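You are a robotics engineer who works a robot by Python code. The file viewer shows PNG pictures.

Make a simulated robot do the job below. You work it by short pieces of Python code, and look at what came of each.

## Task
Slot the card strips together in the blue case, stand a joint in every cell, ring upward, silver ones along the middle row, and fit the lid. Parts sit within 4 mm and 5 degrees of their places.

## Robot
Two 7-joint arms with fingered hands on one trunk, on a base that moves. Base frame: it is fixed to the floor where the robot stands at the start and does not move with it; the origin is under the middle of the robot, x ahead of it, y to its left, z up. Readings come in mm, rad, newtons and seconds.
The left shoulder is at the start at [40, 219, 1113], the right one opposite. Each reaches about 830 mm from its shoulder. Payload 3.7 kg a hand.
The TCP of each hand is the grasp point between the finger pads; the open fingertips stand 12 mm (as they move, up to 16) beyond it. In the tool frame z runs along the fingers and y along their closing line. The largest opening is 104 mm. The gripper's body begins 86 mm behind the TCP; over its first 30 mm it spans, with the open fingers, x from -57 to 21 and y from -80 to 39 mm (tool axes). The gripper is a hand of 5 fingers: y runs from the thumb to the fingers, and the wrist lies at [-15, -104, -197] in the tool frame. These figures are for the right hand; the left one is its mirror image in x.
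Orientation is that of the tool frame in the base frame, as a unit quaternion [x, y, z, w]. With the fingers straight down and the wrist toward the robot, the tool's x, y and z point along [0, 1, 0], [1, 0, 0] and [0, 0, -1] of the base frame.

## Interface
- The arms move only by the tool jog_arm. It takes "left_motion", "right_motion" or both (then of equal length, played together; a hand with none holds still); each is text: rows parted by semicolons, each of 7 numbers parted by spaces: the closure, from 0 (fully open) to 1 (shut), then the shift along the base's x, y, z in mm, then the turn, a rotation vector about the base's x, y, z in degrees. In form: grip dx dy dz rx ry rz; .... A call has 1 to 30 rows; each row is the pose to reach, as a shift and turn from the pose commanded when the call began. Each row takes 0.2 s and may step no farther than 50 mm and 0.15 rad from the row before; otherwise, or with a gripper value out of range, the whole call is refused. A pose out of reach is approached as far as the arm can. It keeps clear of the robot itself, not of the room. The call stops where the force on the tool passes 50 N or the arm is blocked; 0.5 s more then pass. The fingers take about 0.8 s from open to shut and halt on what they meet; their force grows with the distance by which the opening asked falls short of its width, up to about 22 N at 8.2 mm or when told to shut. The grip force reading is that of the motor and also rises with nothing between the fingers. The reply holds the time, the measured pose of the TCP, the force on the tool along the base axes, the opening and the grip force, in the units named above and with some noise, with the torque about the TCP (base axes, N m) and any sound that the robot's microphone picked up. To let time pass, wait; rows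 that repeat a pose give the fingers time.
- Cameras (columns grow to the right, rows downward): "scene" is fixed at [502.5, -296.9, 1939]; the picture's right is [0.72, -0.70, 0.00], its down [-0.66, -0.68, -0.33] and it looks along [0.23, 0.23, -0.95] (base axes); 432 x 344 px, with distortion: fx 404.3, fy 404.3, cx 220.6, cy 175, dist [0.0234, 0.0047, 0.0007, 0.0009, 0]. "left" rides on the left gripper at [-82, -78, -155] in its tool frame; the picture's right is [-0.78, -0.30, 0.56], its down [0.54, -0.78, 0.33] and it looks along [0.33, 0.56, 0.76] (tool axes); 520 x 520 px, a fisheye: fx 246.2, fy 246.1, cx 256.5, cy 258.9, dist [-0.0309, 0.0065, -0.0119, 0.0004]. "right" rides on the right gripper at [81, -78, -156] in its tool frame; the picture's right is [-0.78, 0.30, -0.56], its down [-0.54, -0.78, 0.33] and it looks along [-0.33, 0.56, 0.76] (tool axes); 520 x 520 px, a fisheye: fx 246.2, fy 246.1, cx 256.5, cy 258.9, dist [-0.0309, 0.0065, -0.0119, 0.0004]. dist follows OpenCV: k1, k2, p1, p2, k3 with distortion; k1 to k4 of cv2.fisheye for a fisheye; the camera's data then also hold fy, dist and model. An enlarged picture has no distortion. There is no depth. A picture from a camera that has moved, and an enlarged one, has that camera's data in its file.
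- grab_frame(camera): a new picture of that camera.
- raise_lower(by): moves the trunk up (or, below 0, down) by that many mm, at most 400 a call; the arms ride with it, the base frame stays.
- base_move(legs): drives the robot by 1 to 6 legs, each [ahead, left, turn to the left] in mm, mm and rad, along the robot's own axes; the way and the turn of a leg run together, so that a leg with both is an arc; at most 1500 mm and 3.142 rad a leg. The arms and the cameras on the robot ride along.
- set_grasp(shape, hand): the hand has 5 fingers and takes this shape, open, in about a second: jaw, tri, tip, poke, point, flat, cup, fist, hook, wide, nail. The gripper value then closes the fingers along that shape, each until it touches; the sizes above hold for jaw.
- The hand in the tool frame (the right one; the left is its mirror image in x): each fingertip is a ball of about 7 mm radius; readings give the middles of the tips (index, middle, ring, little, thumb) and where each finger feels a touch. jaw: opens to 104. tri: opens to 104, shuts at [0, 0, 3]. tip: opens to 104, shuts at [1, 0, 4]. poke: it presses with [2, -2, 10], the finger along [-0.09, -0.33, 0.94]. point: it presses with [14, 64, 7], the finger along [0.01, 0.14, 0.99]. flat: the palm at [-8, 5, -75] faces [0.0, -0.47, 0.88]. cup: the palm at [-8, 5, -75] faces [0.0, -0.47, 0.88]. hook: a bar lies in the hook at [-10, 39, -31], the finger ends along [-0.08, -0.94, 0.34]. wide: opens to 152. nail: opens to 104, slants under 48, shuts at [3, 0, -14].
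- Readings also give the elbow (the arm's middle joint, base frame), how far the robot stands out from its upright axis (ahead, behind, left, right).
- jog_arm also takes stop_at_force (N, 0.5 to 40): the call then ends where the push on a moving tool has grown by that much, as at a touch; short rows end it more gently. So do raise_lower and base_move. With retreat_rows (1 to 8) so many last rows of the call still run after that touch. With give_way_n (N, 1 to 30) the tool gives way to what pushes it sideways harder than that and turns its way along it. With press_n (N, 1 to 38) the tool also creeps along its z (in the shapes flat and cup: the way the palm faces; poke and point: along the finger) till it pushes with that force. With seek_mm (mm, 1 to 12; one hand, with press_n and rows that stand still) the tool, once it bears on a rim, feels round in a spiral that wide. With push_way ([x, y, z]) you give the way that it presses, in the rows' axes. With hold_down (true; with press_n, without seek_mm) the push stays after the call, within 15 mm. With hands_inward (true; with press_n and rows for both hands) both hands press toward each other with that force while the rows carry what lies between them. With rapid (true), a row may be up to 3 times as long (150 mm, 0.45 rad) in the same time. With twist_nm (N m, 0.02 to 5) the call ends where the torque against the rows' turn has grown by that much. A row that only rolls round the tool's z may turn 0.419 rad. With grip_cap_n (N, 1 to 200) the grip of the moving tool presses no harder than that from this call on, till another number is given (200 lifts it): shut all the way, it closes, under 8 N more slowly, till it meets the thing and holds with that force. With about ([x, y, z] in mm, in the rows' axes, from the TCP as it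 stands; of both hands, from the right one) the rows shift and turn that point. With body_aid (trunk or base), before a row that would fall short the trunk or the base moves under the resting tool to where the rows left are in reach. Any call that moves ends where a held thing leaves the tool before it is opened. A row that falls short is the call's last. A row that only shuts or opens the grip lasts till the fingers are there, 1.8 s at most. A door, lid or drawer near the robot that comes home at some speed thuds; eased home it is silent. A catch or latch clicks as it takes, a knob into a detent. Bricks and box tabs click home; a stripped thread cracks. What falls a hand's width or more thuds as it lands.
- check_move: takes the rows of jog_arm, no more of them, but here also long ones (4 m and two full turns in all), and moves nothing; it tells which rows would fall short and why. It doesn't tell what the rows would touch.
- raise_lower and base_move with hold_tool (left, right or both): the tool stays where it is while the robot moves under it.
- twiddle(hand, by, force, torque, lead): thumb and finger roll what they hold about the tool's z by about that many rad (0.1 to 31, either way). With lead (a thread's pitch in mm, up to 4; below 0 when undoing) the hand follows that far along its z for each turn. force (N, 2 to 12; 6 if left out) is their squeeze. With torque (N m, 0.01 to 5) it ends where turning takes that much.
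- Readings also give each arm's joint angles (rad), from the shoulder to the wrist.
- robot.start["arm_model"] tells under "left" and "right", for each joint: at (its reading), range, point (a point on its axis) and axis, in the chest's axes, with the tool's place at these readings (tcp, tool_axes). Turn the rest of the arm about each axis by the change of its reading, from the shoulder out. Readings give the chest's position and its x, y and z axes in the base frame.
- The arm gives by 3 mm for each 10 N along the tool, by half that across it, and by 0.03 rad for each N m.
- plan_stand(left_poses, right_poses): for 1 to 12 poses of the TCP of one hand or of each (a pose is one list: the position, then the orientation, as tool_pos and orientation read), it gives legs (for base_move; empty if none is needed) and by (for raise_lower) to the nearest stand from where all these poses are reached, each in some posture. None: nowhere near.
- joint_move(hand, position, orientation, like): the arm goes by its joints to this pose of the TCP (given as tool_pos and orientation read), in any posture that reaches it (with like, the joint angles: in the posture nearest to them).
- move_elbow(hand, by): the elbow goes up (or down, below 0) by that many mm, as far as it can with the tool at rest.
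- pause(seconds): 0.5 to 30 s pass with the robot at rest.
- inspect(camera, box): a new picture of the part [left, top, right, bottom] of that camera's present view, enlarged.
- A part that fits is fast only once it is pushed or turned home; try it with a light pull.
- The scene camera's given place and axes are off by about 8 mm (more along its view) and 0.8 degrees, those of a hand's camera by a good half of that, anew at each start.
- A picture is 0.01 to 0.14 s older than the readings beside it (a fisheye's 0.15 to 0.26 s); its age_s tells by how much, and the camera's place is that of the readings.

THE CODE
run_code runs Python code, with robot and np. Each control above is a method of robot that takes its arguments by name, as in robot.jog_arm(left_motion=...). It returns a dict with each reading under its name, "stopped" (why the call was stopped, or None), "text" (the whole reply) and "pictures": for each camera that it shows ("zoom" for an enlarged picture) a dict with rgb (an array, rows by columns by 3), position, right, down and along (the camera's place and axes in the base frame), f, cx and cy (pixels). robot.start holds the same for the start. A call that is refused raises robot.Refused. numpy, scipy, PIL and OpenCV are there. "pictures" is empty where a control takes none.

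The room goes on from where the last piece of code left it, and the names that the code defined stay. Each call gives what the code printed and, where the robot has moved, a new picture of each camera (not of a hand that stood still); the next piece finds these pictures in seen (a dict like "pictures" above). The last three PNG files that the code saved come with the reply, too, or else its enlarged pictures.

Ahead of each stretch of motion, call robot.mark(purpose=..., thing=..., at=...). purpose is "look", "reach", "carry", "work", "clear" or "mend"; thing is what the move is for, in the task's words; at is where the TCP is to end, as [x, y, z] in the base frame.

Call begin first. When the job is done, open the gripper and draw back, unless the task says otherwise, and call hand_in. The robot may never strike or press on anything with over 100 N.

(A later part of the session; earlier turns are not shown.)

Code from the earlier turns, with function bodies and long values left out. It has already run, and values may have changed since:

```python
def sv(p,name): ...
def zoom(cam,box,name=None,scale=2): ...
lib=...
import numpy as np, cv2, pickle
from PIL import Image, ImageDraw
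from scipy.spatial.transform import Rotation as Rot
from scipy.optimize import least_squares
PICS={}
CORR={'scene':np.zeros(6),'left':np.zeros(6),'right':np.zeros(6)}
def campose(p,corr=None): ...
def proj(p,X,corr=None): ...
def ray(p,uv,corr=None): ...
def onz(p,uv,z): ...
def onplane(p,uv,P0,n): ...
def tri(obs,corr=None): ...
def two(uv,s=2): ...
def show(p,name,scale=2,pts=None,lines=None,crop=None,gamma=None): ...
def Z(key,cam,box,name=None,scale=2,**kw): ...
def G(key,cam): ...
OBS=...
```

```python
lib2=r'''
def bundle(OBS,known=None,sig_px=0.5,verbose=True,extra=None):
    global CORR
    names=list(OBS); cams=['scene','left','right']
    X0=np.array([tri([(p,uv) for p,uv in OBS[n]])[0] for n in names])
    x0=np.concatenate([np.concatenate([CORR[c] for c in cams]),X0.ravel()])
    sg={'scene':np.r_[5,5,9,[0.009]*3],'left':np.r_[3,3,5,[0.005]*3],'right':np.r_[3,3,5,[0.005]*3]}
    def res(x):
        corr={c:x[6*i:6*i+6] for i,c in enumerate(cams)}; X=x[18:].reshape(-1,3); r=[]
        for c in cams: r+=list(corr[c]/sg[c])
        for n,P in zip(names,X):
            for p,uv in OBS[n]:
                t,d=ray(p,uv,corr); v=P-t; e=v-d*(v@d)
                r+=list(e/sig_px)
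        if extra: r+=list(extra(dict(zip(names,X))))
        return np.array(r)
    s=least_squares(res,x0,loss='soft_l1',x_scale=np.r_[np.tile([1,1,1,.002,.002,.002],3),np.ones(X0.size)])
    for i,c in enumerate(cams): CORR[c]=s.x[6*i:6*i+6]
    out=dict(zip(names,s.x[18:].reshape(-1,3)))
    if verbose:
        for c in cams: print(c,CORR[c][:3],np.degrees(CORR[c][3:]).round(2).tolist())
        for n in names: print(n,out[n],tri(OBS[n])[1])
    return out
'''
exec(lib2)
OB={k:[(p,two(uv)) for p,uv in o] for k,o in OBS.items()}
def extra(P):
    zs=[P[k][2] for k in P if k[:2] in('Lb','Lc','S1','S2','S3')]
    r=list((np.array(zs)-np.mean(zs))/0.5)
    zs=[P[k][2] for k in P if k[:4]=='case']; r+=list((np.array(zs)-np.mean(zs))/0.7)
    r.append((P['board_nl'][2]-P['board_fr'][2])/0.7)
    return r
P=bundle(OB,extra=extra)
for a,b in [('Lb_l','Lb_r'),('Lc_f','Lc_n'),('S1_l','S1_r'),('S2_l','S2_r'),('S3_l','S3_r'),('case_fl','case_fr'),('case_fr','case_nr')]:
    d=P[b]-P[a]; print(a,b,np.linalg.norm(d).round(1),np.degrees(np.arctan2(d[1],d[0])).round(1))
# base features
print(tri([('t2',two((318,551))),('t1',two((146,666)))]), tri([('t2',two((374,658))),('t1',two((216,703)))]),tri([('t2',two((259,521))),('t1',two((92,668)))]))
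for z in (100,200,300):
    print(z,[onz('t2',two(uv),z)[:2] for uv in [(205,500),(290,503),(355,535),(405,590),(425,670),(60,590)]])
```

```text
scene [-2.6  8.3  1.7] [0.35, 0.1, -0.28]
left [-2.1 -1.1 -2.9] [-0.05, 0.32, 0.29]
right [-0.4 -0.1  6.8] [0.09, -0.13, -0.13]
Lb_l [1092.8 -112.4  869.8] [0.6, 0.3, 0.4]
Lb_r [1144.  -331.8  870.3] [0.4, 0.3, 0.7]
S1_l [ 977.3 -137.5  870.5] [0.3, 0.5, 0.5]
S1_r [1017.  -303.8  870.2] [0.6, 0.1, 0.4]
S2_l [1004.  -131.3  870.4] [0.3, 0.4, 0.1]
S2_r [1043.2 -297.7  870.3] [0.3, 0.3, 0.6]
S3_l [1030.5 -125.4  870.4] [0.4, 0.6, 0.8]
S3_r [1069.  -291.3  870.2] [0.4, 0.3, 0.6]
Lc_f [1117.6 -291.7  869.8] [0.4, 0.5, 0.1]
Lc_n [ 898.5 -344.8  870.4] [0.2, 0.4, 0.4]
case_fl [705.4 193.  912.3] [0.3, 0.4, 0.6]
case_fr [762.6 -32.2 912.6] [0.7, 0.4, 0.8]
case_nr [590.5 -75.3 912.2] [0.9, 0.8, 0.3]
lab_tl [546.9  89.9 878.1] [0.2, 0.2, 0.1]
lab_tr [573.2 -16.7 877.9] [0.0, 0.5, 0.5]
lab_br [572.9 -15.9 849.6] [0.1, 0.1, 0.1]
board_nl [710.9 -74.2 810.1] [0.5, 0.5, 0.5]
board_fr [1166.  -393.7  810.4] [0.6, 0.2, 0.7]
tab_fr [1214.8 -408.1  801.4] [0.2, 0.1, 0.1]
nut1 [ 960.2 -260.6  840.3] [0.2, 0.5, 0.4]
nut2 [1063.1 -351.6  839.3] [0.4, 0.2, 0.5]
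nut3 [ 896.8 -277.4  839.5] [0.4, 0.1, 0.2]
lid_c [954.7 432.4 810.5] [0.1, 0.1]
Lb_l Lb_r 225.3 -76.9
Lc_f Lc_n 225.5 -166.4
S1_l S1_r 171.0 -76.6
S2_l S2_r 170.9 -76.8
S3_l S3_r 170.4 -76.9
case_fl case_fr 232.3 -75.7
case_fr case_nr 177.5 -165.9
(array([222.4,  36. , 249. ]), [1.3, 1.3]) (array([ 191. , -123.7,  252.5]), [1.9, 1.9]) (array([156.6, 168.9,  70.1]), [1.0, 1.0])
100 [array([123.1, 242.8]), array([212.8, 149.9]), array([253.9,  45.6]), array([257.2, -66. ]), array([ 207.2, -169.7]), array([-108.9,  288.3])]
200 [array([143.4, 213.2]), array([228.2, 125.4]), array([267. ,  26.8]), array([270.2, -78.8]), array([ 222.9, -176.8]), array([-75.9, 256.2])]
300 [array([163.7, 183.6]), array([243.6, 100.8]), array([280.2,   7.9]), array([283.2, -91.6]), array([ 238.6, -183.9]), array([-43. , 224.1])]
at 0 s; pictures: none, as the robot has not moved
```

```python
lib3=r'''
def rect(p,O,ex,ey,w,h,res=0.25,gamma=None):
    # picture of the plane through O (its middle), ex to the right, ey upward
    if isinstance(p,str): p=PICS[p]
    xs=np.arange(-w/2,w/2+1e-6,res); ys=np.arange(h/2,-h/2-1e-6,-res)
    Xg,Yg=np.meshgrid(xs,ys)
    Pn=np.array(O,float)+Xg[...,None]*np.array(ex)+Yg[...,None]*np.array(ey)
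    q=proj(p,Pn.reshape(-1,3)).reshape(*Xg.shape,2).astype(np.float32)
    a=cv2.remap(p['rgb'].astype(np.uint8),q[...,0],q[...,1],cv2.INTER_CUBIC)
    if gamma: a=(255*(a/255.)**gamma).astype(np.uint8)
    return a
def grid(a,w,h,res,step=10,lab=True,x0=0,y0=0):
    im=Image.fromarray(a).convert('RGBA'); ov=Image.new('RGBA',im.size,(0,0,0,0)); d=ImageDraw.Draw(ov)
    for x in np.arange(np.ceil((x0-w/2)/step)*step,x0+w/2+1e-6,step):
        px=(x-x0+w/2)/res; d.line([(px,0),(px,im.height)],fill=(0,255,0,70))
        if lab: d.text((px+2,2),'%g'%x,fill=(255,255,0,255))
    for y in np.arange(np.ceil((y0-h/2)/step)*step,y0+h/2+1e-6,step):
        py=(h/2-(y-y0))/res; d.line([(0,py),(im.width,py)],fill=(0,255,0,70))
        if lab: d.text((2,py+2),'%g'%y,fill=(255,255,0,255))
    return Image.alpha_composite(im,ov).convert('RGB')
def zoomat(key,cam,X,half,name=None,scale=2,**kw):
    p=G('_tmp',cam); q=proj(p,X)[0]
    H,W=p['rgb'].shape[:2]; hw=half*W/H
    b=[max(0,q[0]-hw),max(0,q[1]-half),min(W,q[0]+hw),min(H,q[1]+half)]
    return Z(key,cam,b,name,scale,**kw)
'''
exec(lib3)
Z('S_b1','scene',[215,95,420,290])
a=rect('S_b1',[950,-230,825],[0,-1,0],[1,0,0],520,520,0.5,gamma=0.7)
grid(a,520,520,0.5,50,x0=230,y0=950).save('a.png')
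zoomat('J_s','scene',[930,-270,825],30,'b.png')
zoomat('J_r','right',[930,-270,825],25,'c.png')
```

```text
at 0 s; pictures: a.png, b.png, c.png
```

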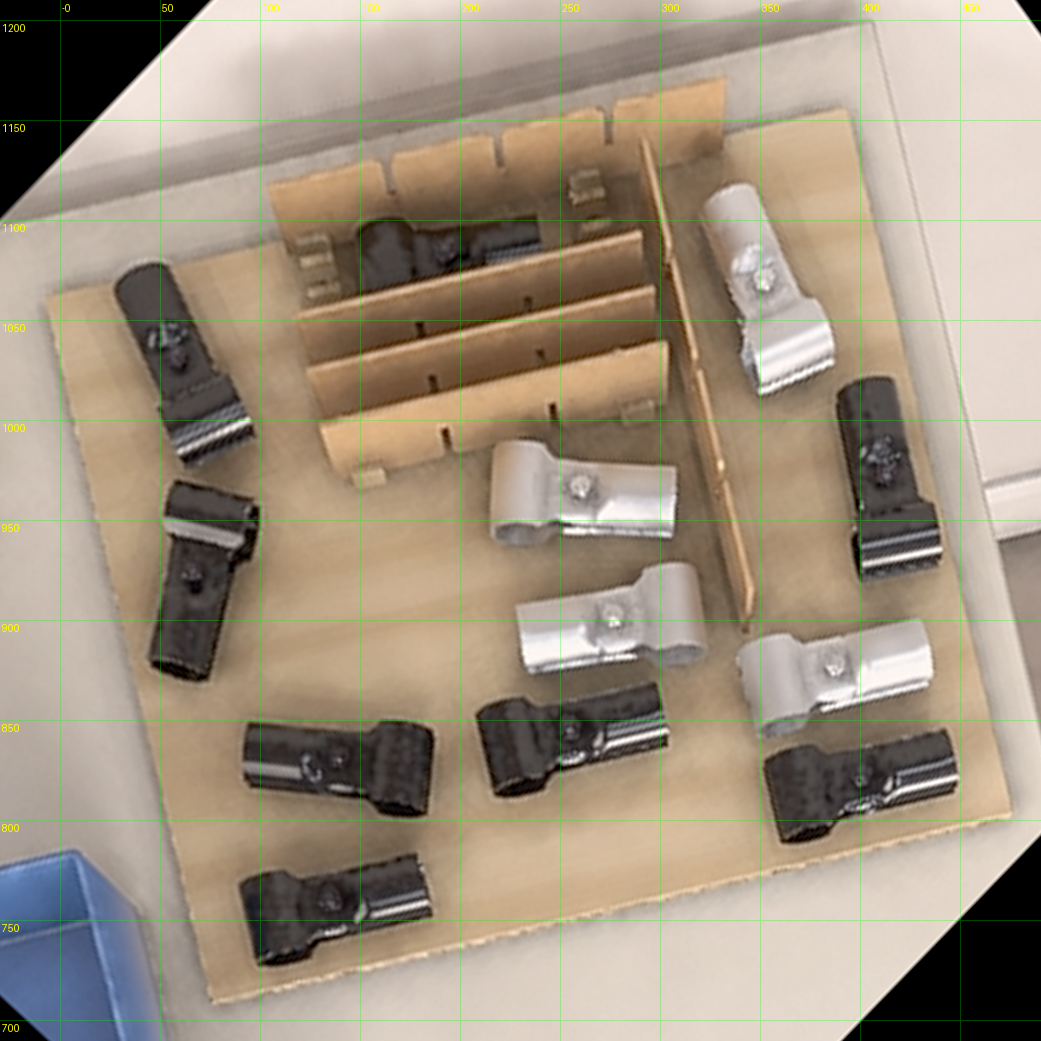

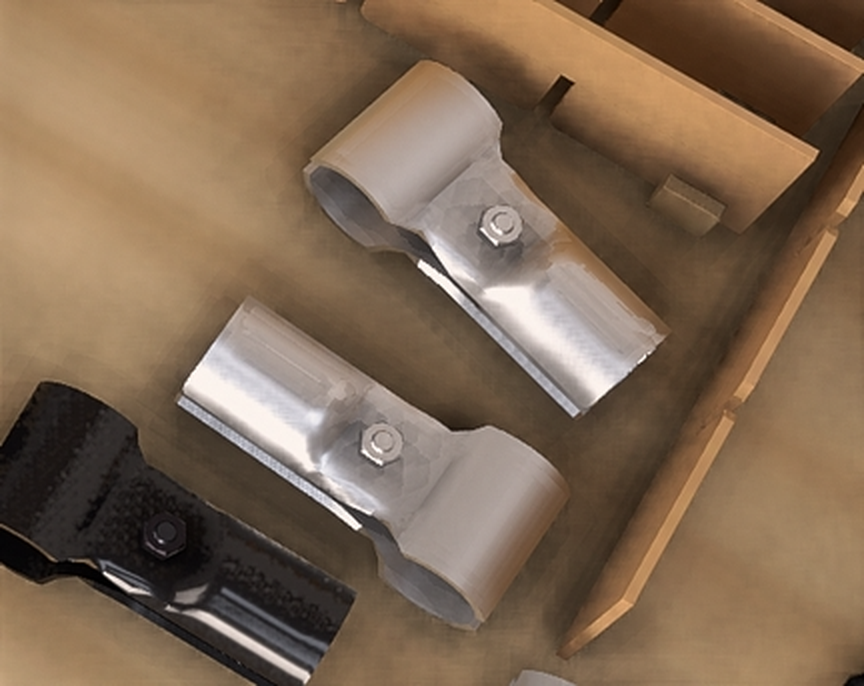

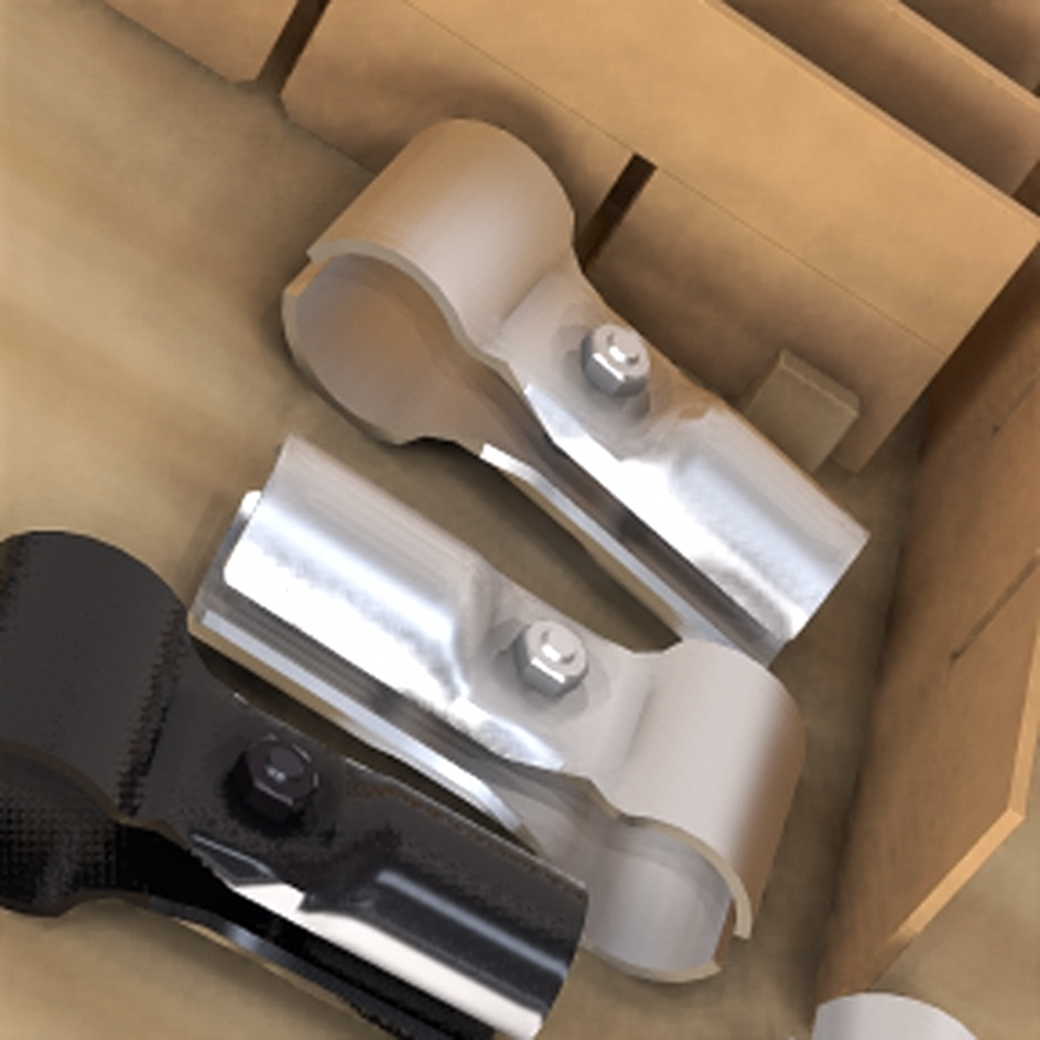

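```python
ang=np.radians(14.15); U=np.array([np.cos(ang),np.sin(ang),0]); V=np.array([-np.sin(ang),np.cos(ang),0]); W=np.array([0,0,1.])
C0=(P['case_fl']+P['case_nr'])/2; C0[2]=0
def cs(u,v,z): return C0+u*U+v*V+z*W
def tocs(X): X=np.array(X)-C0; return np.stack([X@U,X@V,X[...,2]],-1)
print(C0)
zoomat('rib_r','right',cs(0,112,840),38,'a.png',gamma=0.6)
zoomat('rib_l','left',cs(0,-112,850),45,'b.png',gamma=0.6)
zoomat('rib_l2','left',cs(0,112,845),45,'c.png',gamma=0.6)
```

```text
[647.9  58.8   0. ]
at 0 s; pictures: a.png, b.png, c.png
```

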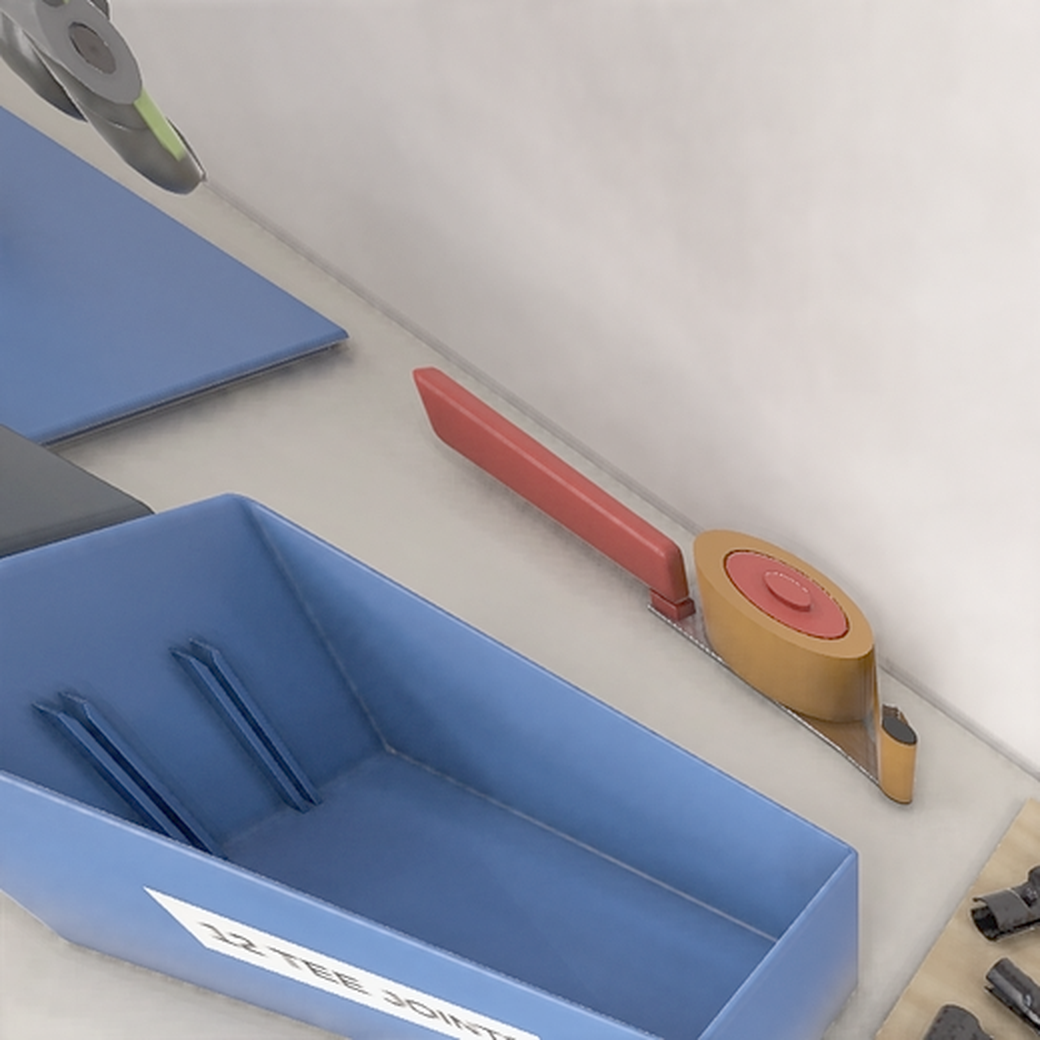

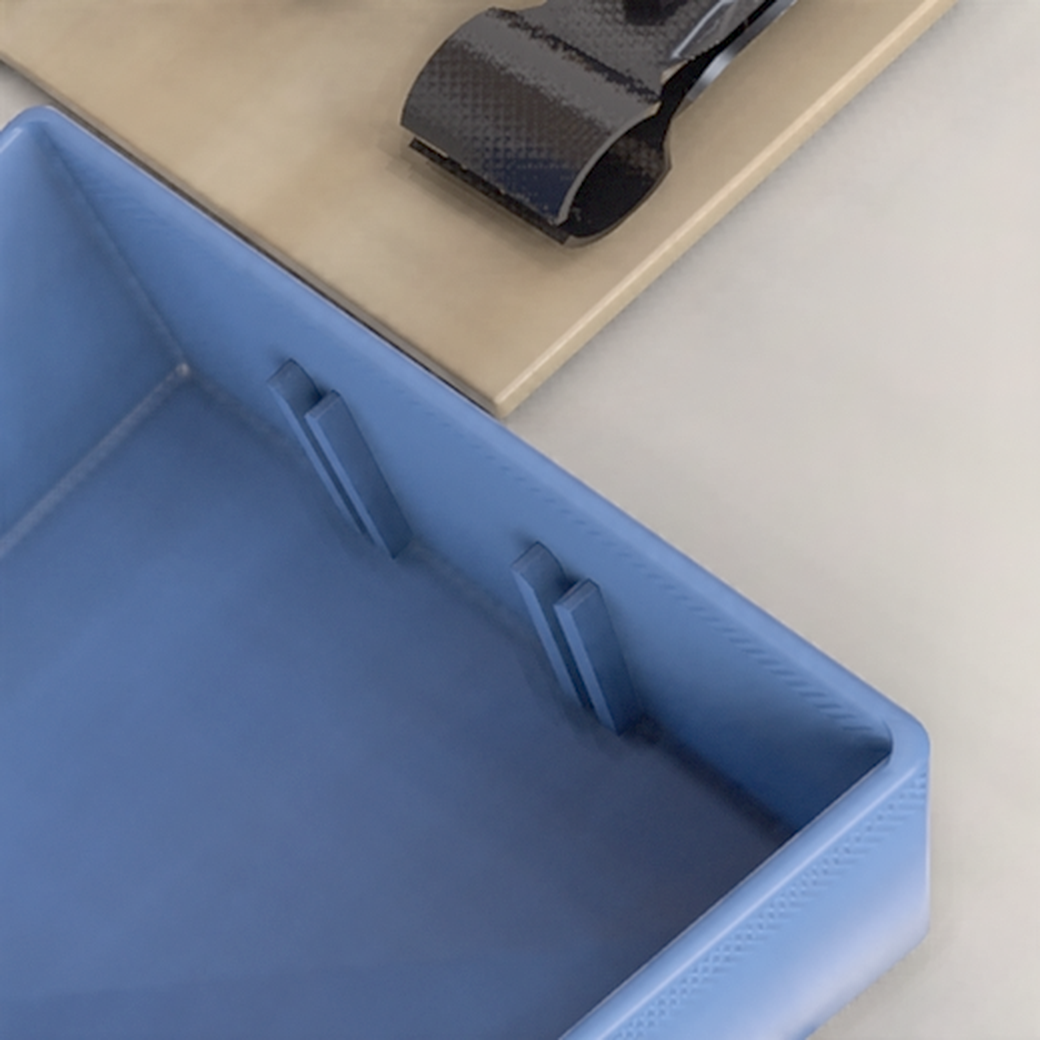

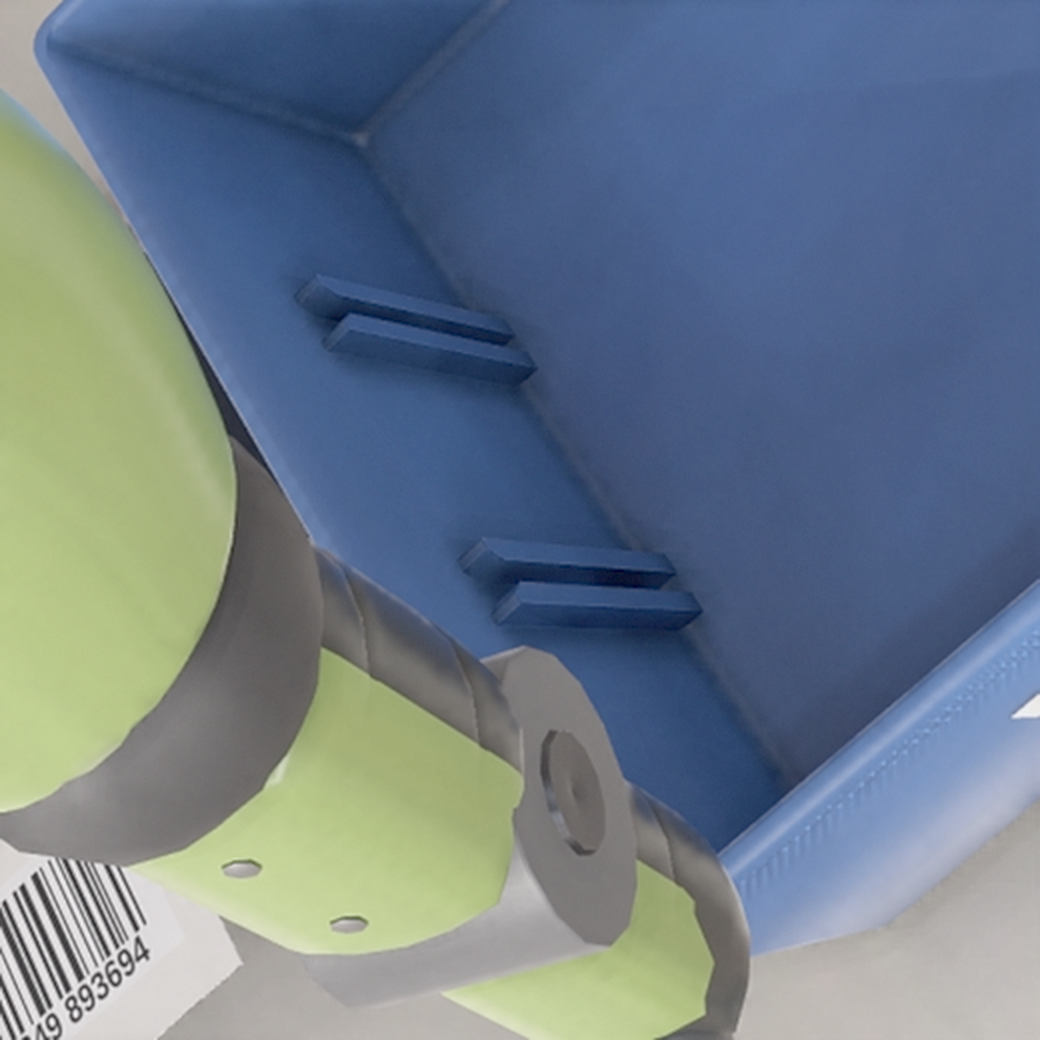

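```python
print(proj('right0',[cs(0,112,840),cs(28,112,860),cs(-28,112,860)]))
Z('rib_r2','right',[14,100,62,148],'a.png',gamma=0.55)
Z('cs_s','scene',[112,125,182,185],'b.png',gamma=0.55)
Z('cs_s2','scene',[160,160,228,234],'c.png',gamma=0.55)
```

```text
[[ 22.7 145.7]
 [ 29.1 131.2]
 [ 14.8 148.7]]
at 0 s; pictures: a.png, b.png, c.png
```

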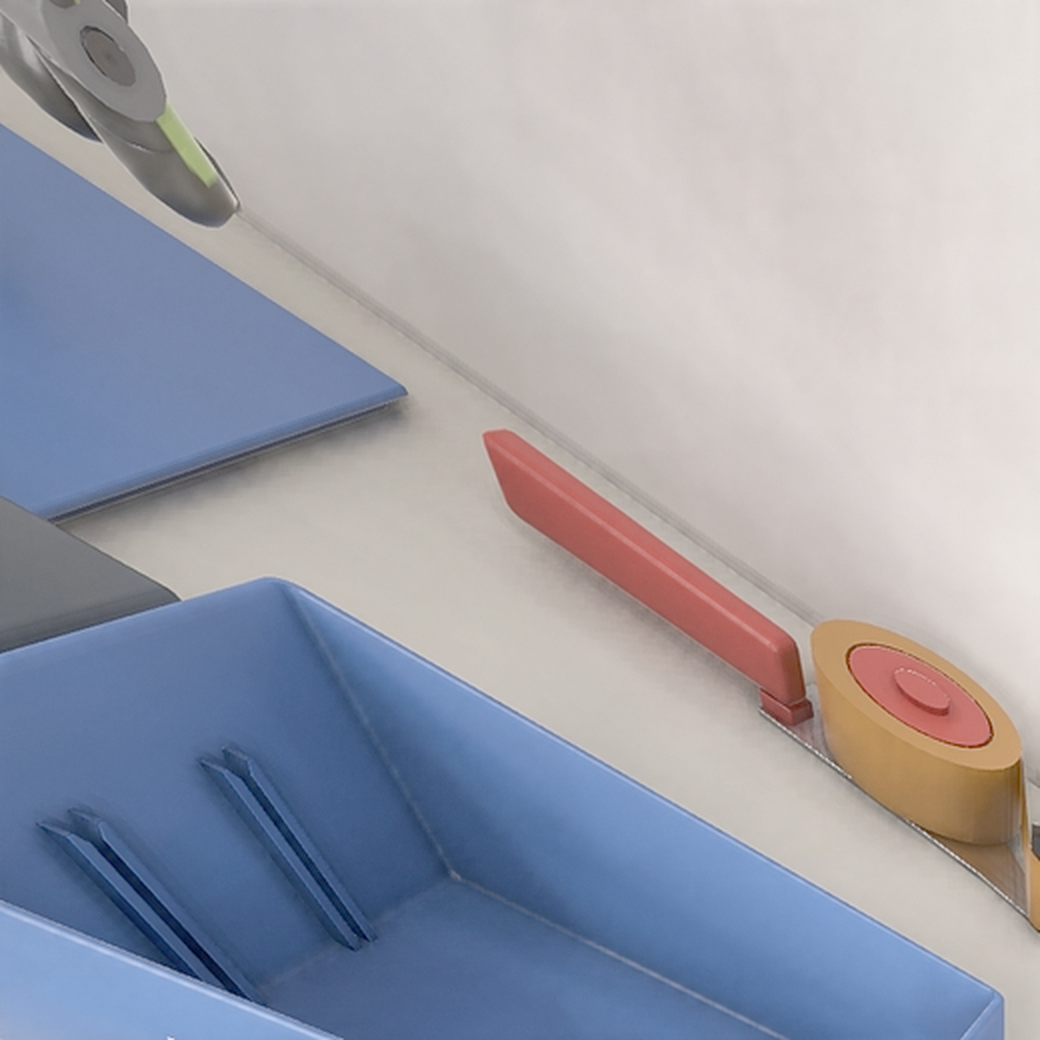

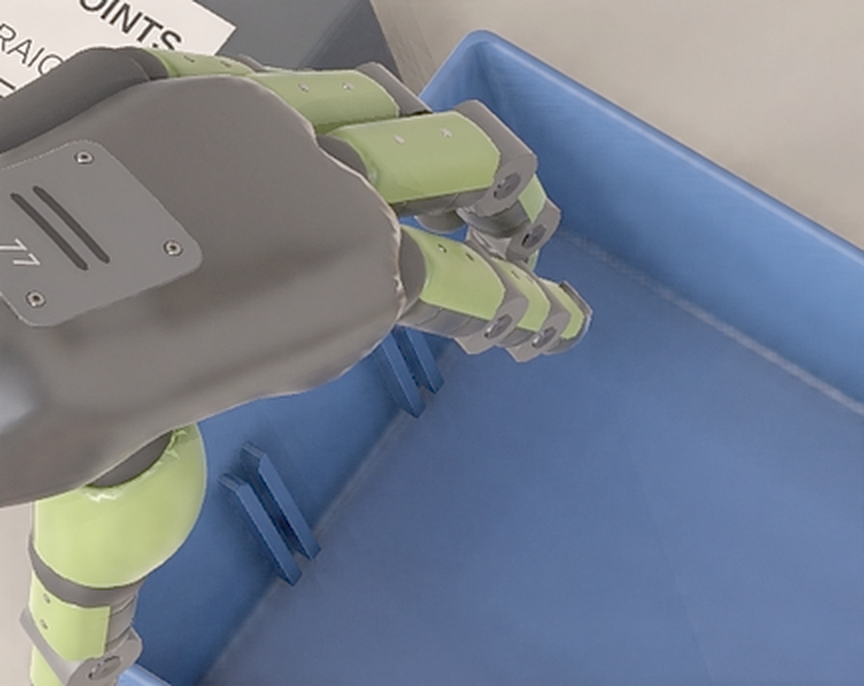

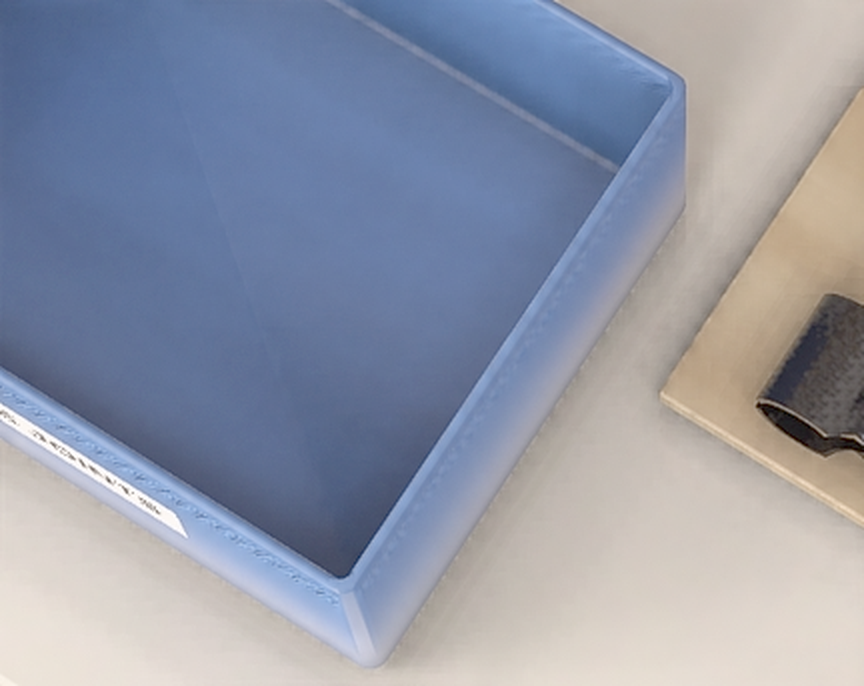

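```python
def T2(*o):
    X,e=tri([(p,two(uv)) for p,uv in o]); return X,e
O2={
'rLff_t':[('rib_l2',(319,275)),('rib_r2',(247,757))],
'rLfn_t':[('rib_l2',(350,314)),('rib_r2',(222,768))],
'rLnf_t':[('rib_l2',(486,538)),('rib_r2',(102,820)),('cs_s',(263,452))],
'rLnn_t':[('rib_l2',(521,582)),('rib_r2',(67,832)),('cs_s',(240,483))],
'rLff_b':[('rib_l2',(508,322)),('rib_r2',(376,937)),('cs_s',(443,386))],
'rLfn_b':[('rib_l2',(537,369)),('rib_r2',(355,950)),('cs_s',(418,418))],
'rLnf_b':[('rib_l2',(665,556)),('cs_s',(320,553))],
'rLnn_b':[('rib_l2',(703,611)),('cs_s',(294,586))],
'floor_fl':[('rib_l2',(362,138)),('rib_r2',(455,877))],
'rim_in_nr':[('rib_l',(891,752)),('cs_s2',(346,577))],
}
for k,o in O2.items():
    X,e=T2(*o); print(k,tocs(X),e)
for uv in [(184,369),(396,559),(619,736)]: print(tocs(onz('rib_l',two(uv),805.5)))
for uv in [(270,379),(308,414),(513,566),(555,604)]: print(tocs(onplane('rib_l',two(uv),cs(0,-106,0),V)))
```

```text
rLff_t [ 32.7 107.  880. ] [0.4, 0.4]
rLfn_t [ 22.4 106.  880.8] [0.9, 0.9]
rLnf_t [-21.  107.8 879. ] [0.4, 0.0, 0.4]
rLnn_t [-30.8 107.4 879.4] [1.3, 1.0, 0.6]
rLff_b [ 33.  107.2 809.2] [0.2, 0.1, 0.3]
rLfn_b [ 22.4 108.  808.1] [0.3, 0.0, 0.4]
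rLnf_b [-22.3 106.1 813.3] [0.5, 0.5]
rLnn_b [-32.  108.7 806.6] [0.3, 0.3]
floor_fl [ 85.6 111.2 808.7] [0.1, 0.1]
rim_in_nr [ -85.6 -112.6  909.4] [0.4, 0.4]
[  87.  -113.1  805.5]
[  22.  -108.9  805.5]
[ -32.6 -108.4  805.5]
[  25.  -106.   894.6]
[  17.7 -106.   889.8]
[ -26.2 -106.   890.8]
[ -33.6 -106.   886.4]
at 0 s; pictures: none, as the robot has not moved
```

```python
def unit(v): v=np.array(v,float); return v/np.linalg.norm(v)
Z('st_r','right',[190,100,262,172]); Z('st_s','scene',[296,116,392,192]); Z('st_l','left',[335,80,415,140])
def face(pk,A,B,off,w=250,h=80,res=0.2):
    ex=unit((B-A)*[1,1,0]); n=np.cross(ex,W); O=(A+B)/2+n*off; O[2]=840
    return np.array(grid(rect(pk,O,ex,W,w,h,res),w,h,res,10,y0=840))
ims=[face('st_r',P['Lb_l'],P['Lb_r'],1.2),face('st_r',P['S1_l'],P['S1_r'],1.2),face('st_l',P['Lc_f'],P['Lc_n'],1.2)]
Image.fromarray(np.concatenate(ims,0)).save('a.png')
Z('cs_l','left',[228,195,415,385]);Z('cs_s3','scene',[112,122,228,234])
grid(rect('cs_l',cs(0,0,912),-V,U,260,200,0.2,gamma=0.6),260,200,0.2,10).save('b.png')
grid(rect('cs_s3',cs(0,0,912),-V,U,260,200,0.2,gamma=0.6),260,200,0.2,10).save('c.png')
```

```text
at 0 s; pictures: a.png, b.png, c.png
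```

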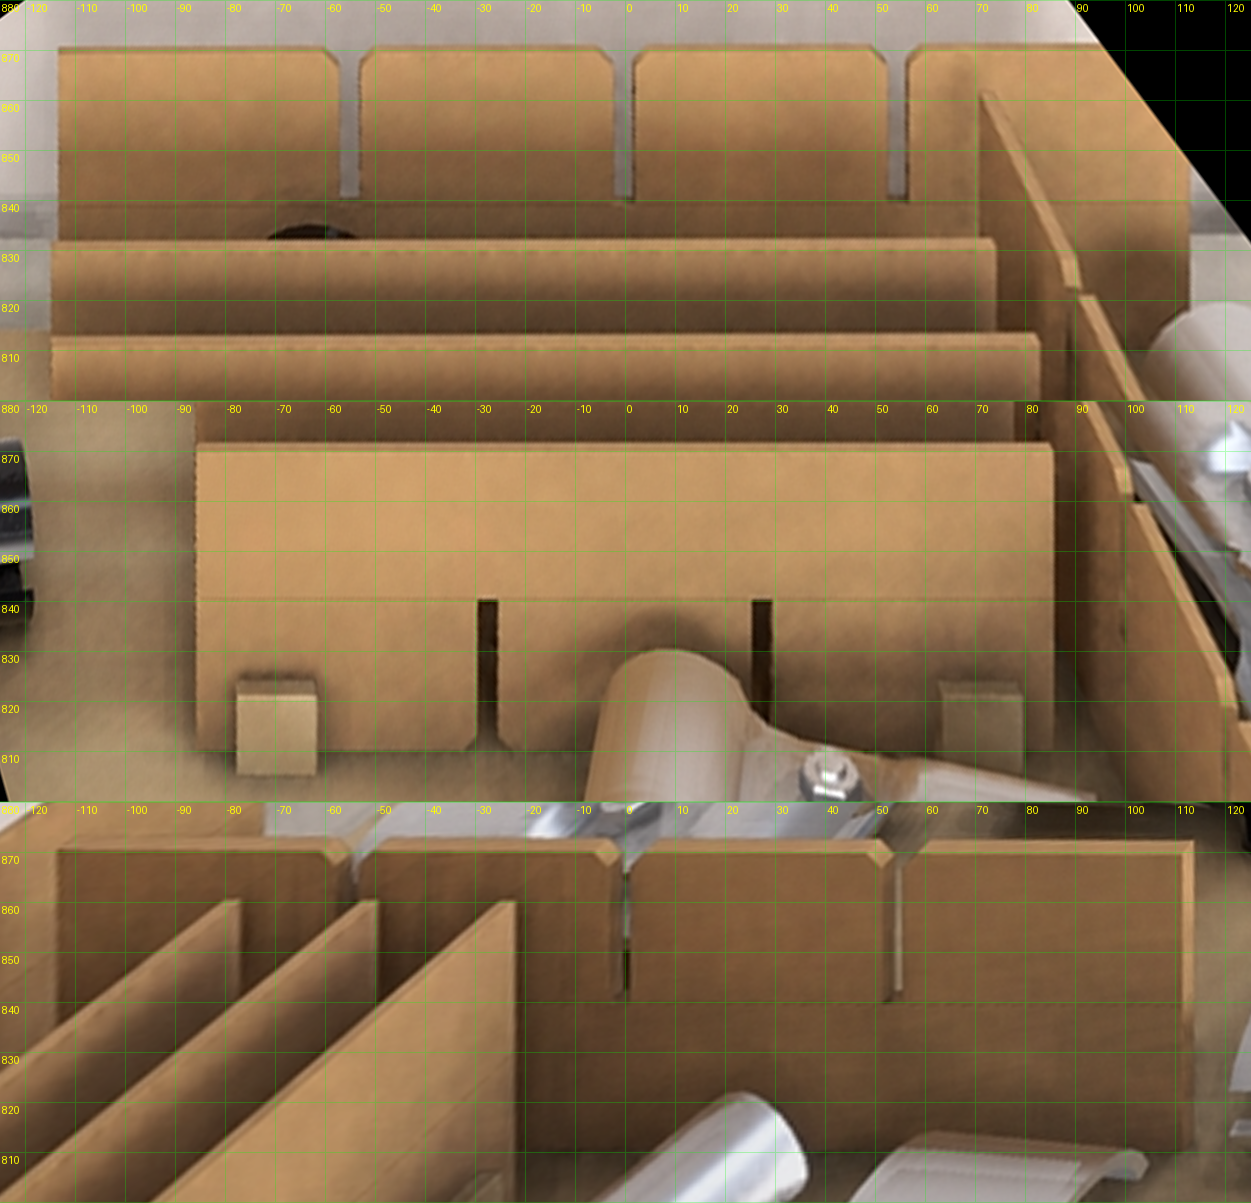

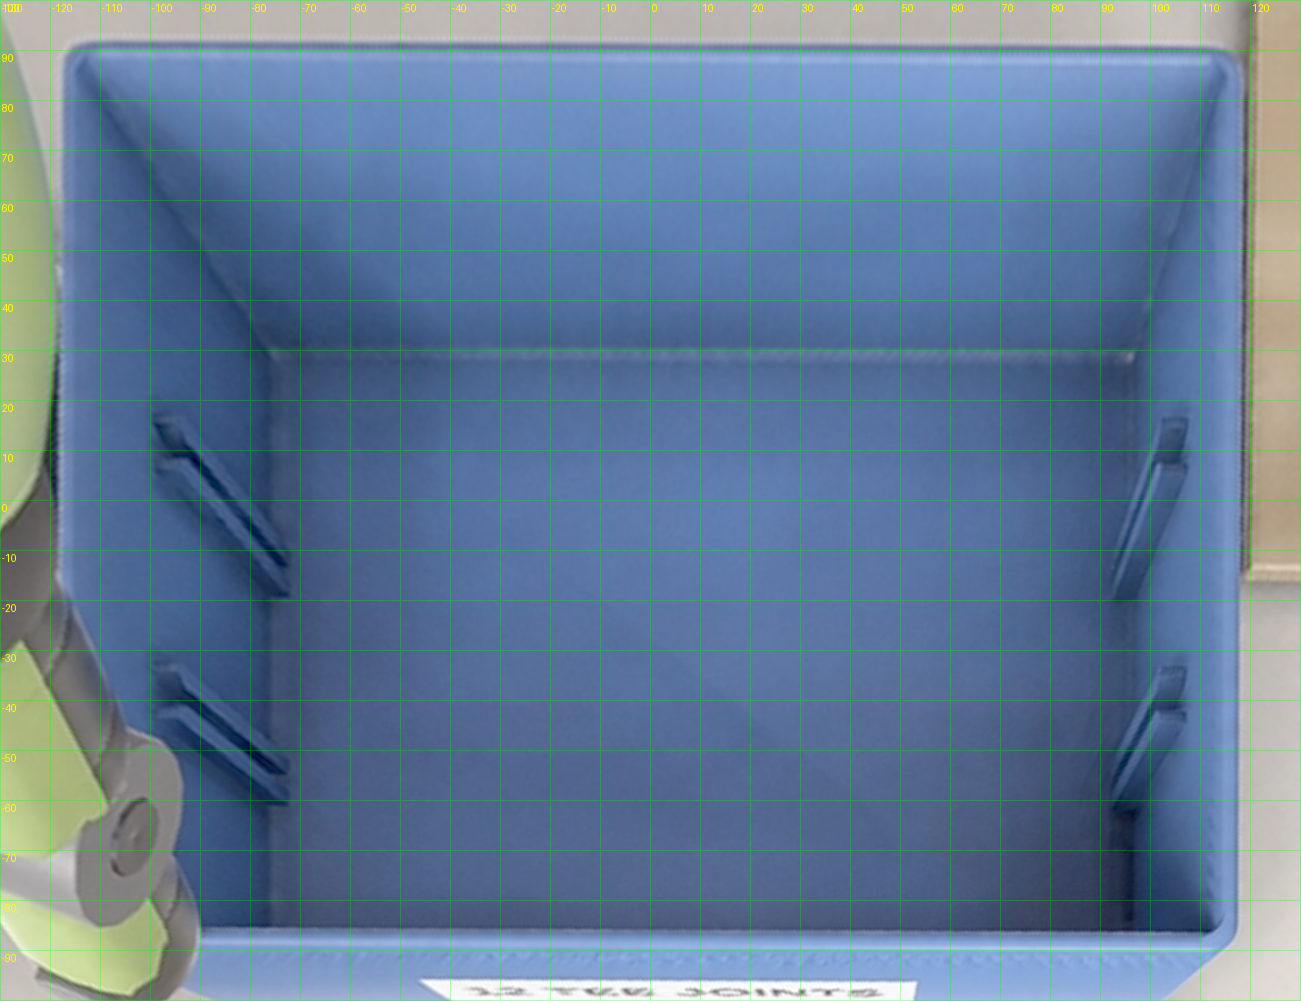

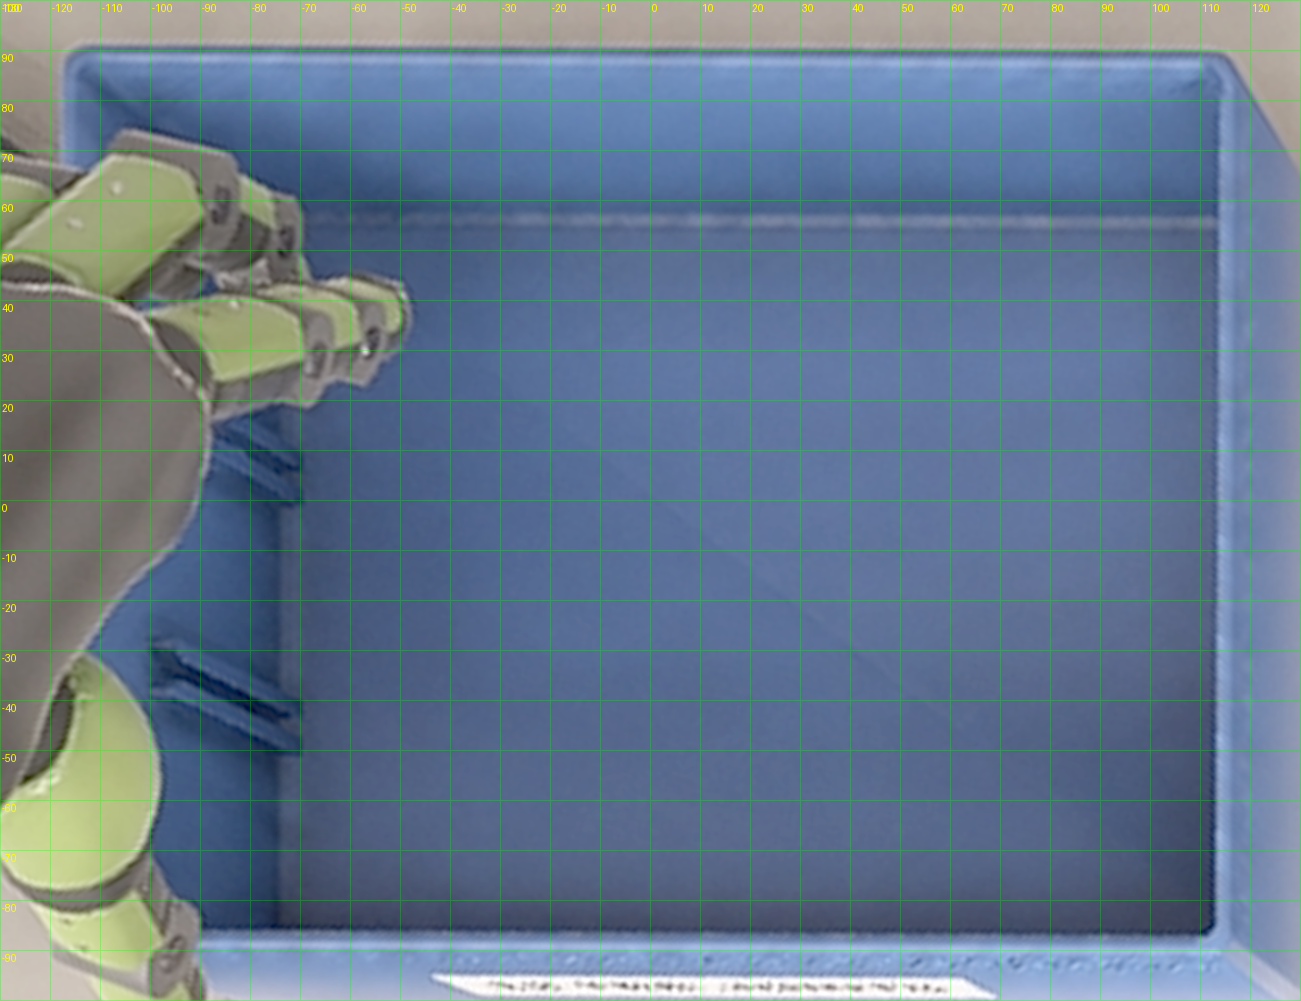

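```python
ang=np.radians(13.87); U=np.array([np.cos(ang),np.sin(ang),0]); V=np.array([-np.sin(ang),np.cos(ang),0])
C0=C0+0.5*U
lib4=r'''
AM=robot.start['arm_model']
def rodr(a,t):
    a=np.array(a,float); a/=np.linalg.norm(a); K=np.array([[0,-a[2],a[1]],[a[2],0,-a[0]],[-a[1],a[0],0]])
    return np.eye(3)+np.sin(t)*K+(1-np.cos(t))*K@K
def fk(h,q,full=False):
    m=AM[h]; R=np.eye(3); t=np.zeros(3); pts=[]; axs=[]
    for i in range(7):
        p=np.array(m['point'][i]); a=np.array(m['axis'][i])
        pts.append(R@p+t); axs.append(R@a)
        Ri=rodr(a,q[i]-m['at'][i]); t=R@(p-Ri@p)+t; R=R@Ri
    X=R@np.array(m['tcp'])+t; Rt=R@np.array(m['tool_axes']).T
    return (X,Rt,np.array(pts),np.array(axs)) if full else (X,Rt)
def ik(h,X,R,q0,it=60,mid=0.0):
    lo,hi=np.array(AM[h]['range']).T; q=np.array(q0,float); c=(lo+hi)/2; w=(hi-lo)/2
    for k in range(it):
        x,r,pts,axs=fk(h,q,True)
        e=np.r_[(X-x)/200,Rot.from_matrix(R@r.T).as_rotvec()]
        J=np.r_[np.cross(axs,x-pts).T/200,axs.T]
        free=np.ones(7)
        for _ in range(3):
            Jf=J*free; Ji=Jf.T@np.linalg.inv(Jf@Jf.T+1e-3*np.eye(6))
            dq=Ji@e
            if mid and k<it-8: dq+=(np.eye(7)-Ji@Jf)@(-mid*((q-c)/w)**5*free)
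            bad=((q<=lo+0.02)&(dq<0))|((q>=hi-0.02)&(dq>0))
            if not (bad&(free>0)).any(): break
            free[bad]=0
        n=np.abs(dq).max()
        if n>0.25: dq*=0.25/n
        q=np.clip(q+dq,lo+0.02,hi-0.02)
        if not mid and np.abs(e).max()<5e-4: break
    x,r=fk(h,q); err=np.linalg.norm(X-x)+200*np.linalg.norm(Rot.from_matrix(R@r.T).as_rotvec())
    return q,err
def tochest(B,X,R):
    # B=(x,y,heading,chest z)
    Rz=rodr([0,0,1],B[2]); return Rz.T@(np.array(X)-[B[0],B[1],B[3]]),Rz.T@R
def toolR(y,z):
    z=np.array(z,float); z/=np.linalg.norm(z); y=np.array(y,float); y=y-z*(y@z); y/=np.linalg.norm(y)
    return np.stack([np.cross(y,z),y,z],1)
def margin(h,q):
    lo,hi=np.array(AM[h]['range']).T; return np.minimum(q-lo,hi-q)
'''
exec(lib4)
S=robot.start
for h in ('left','right'):
    x,r,pts,axs=fk(h,S[h+'_joint angles'],True); print(x,r.round(2).tolist())
    for q in (np.zeros(7),):
        x,r,pts,axs=fk(h,q,True); print(pts,axs.round(2).tolist(),x,r.round(2).tolist())
def tb(u,v): return u*U+v*V
def totb(X): X=np.array(X,float); return np.array([X[0]*U[0]+X[1]*U[1],X[0]*V[0]+X[1]*V[1]])
for k in P: print(k,totb(P[k]))
print('case',totb(C0))
for uv in [(70,183),(200,270),(320,344)]: print('edge',totb(onz('scene0',uv,802)))
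print('leftcorner',totb(onz('left0',(200,465),802)))
for uv in [(390,79),(723,230),(455,631),(108,465)]: print('lid',totb(onz('A3',two(uv),811)))
qd=lambda y,z: Rot.from_matrix(toolR(y,z)).as_quat().tolist()
Lb=(P['Lb_l']+P['Lb_r'])/2
print(robot.plan_stand(right_poses=[list(Lb-[0,0,15])+qd(U,-W), list(cs(-27,0,850))+qd(U,-W)]))
```

```text
[582.2  64.8 -28. ] [[0.0, 1.0, 0.0], [1.0, -0.0, -0.0], [-0.0, 0.0, -1.0]]
[[  37.7  152.     0.5]
 [  37.7  220.5    0.4]
 [  37.9  220.4  -94.7]
 [  58.3  220.1 -316.8]
 [  38.6  220.1 -410.5]
 [  39.   219.9 -609.6]
 [  39.1  219.8 -664.7]] [[0.0, -1.0, 0.0], [1.0, 0.0, 0.0], [-0.0, 0.0, 1.0], [0.0, -1.0, 0.0], [-0.0, 0.0, 1.0], [-0.0, -1.0, 0.0], [-0.0, 0.0, 1.0]] [   4.2  204.6 -830.1] [[0.0, 0.8, -0.6], [1.0, -0.0, -0.0], [-0.0, -0.6, -0.8]]
[ 497.3 -341.3   -7.9] [[-0.0, 1.0, 0.0], [1.0, 0.0, -0.0], [-0.0, 0.0, -1.0]]
[[  37.7 -149.2    0.9]
 [  37.7 -217.8    0.9]
 [  37.9 -218.   -94.3]
 [  58.4 -218.2 -316.3]
 [  38.6 -218.4 -410. ]
 [  39.  -218.5 -609.1]
 [  39.1 -218.6 -664.1]] [[0.0, -1.0, 0.0], [-1.0, 0.0, -0.0], [0.0, -0.0, -1.0], [-0.0, -1.0, 0.0], [0.0, -0.0, -1.0], [-0.0, -1.0, 0.0], [0.0, -0.0, -1.0]] [   4.2 -203.8 -829.6] [[0.0, 0.8, -0.6], [1.0, -0.0, -0.0], [-0.0, -0.6, -0.8]]
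Lb_l [1034.  -371.1]
Lb_r [1031.1 -596.4]
S1_l [ 915.8 -367.8]
S1_r [ 914.5 -538.8]
S2_l [ 943.3 -368.1]
S2_r [ 941.4 -539.1]
S3_l [ 970.4 -368.7]
S3_r [ 968.  -539.1]
Lc_f [1015.1 -551.1]
Lc_n [ 789.6 -550.1]
case_fl [731.   18.3]
case_fr [ 732.6 -214.1]
case_nr [ 555.2 -214.7]
lab_tl [552.5 -43.8]
lab_tr [ 552.5 -153.7]
lab_br [ 552.3 -152.8]
board_nl [ 672.4 -242.5]
board_fr [1037.6 -661.7]
tab_fr [1081.5 -687.4]
nut1 [ 869.7 -483.2]
nut2 [ 947.8 -596.2]
nut3 [ 804.1 -484.3]
lid_c [1030.6  190.9]
case [643.6 -98.2]
edge [493.1 160.4]
edge [ 485.8 -299.9]
edge [ 494.6 -662.9]
leftcorner [501.7 425.5]
lid [1016.7  370.1]
lid [1030.2  190.7]
lid [797.4 170.9]
lid [782.8 350.4]
{'stopped': None, 'text': 'legs: None\nby: None', 'legs': None, 'by': None, 'pictures': {}}
at 0 s; pictures: scene
```

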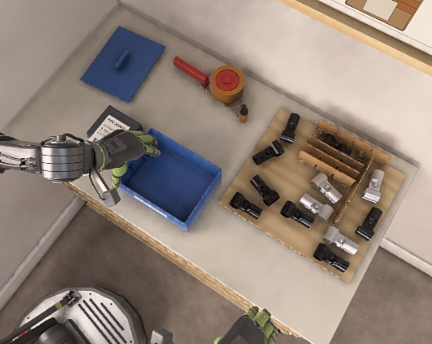

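```python
Lc=(P['Lc_f']+P['Lc_n'])/2
def ps(**k):
    r=robot.plan_stand(**k); 
    if r['legs'] is None: print(None); return
    x,y,h=0,0,0
    for a,l,t in r['legs']:
        x+=a*np.cos(h)-l*np.sin(h); y+=a*np.sin(h)+l*np.cos(h); h+=t
    print(r['legs'],r['by'],totb([x,y]),np.degrees(h-ang).round(1))
ps(right_poses=[list(Lb-[0,0,15])+qd(U,-W)])
for a in (10,20,30):
    a=np.radians(a); ps(right_poses=[list(Lb-[0,0,15])+qd(U,-W*np.cos(a)+U*np.sin(a))])
ps(right_poses=[list(Lc-[0,0,15]-30*U)+qd(V,-W)])
ps(right_poses=[list(Lc-[0,0,15]-30*U)+qd(V,-W*np.cos(.6)+U*np.sin(.6))])
ps(right_poses=[list(tb(915,-450)+855*W)+qd(U,-W)])
ps(right_poses=[list(tb(970,-450)+855*W)+qd(U,-W)])
ps(left_poses=[list(tb(907,270)+830*W)+qd(-V,-W)])
Z('cab_s','scene',[70,170,330,344],'a.png',gamma=0.7);Z('cab_r','right',[0,215,280,345],'b.png',gamma=0.7)
```

```text
[[975.0, -750.0, 0.0], [0.0, 0.0, 1.571]] 0.0 [ 766.8 -961.9] 76.1
[[225.0, -150.0, 0.0], [0.0, 0.0, 1.047]] -100.0 [ 182.5 -199.6] 46.1
[[225.0, -150.0, 0.0], [0.0, 0.0, 1.047]] -100.0 [ 182.5 -199.6] 46.1
[[225.0, -150.0, 0.0], [0.0, 0.0, 1.047]] -100.0 [ 182.5 -199.6] 46.1
[[900.0, -825.0, 0.0], [0.0, 0.0, 1.047]] 0.0 [  676.  -1016.7] 46.1
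[[225.0, -225.0, 0.0], [0.0, 0.0, 1.047]] -100.0 [ 164.5 -272.4] 46.1
[[225.0, -75.0, 0.0], [0.0, 0.0, 1.047]] 0.0 [ 200.5 -126.8] 46.1
[[225.0, -150.0, 0.0], [0.0, 0.0, 1.047]] 0.0 [ 182.5 -199.6] 46.1
None
at 0 s; pictures: scene, a.png, b.png
```

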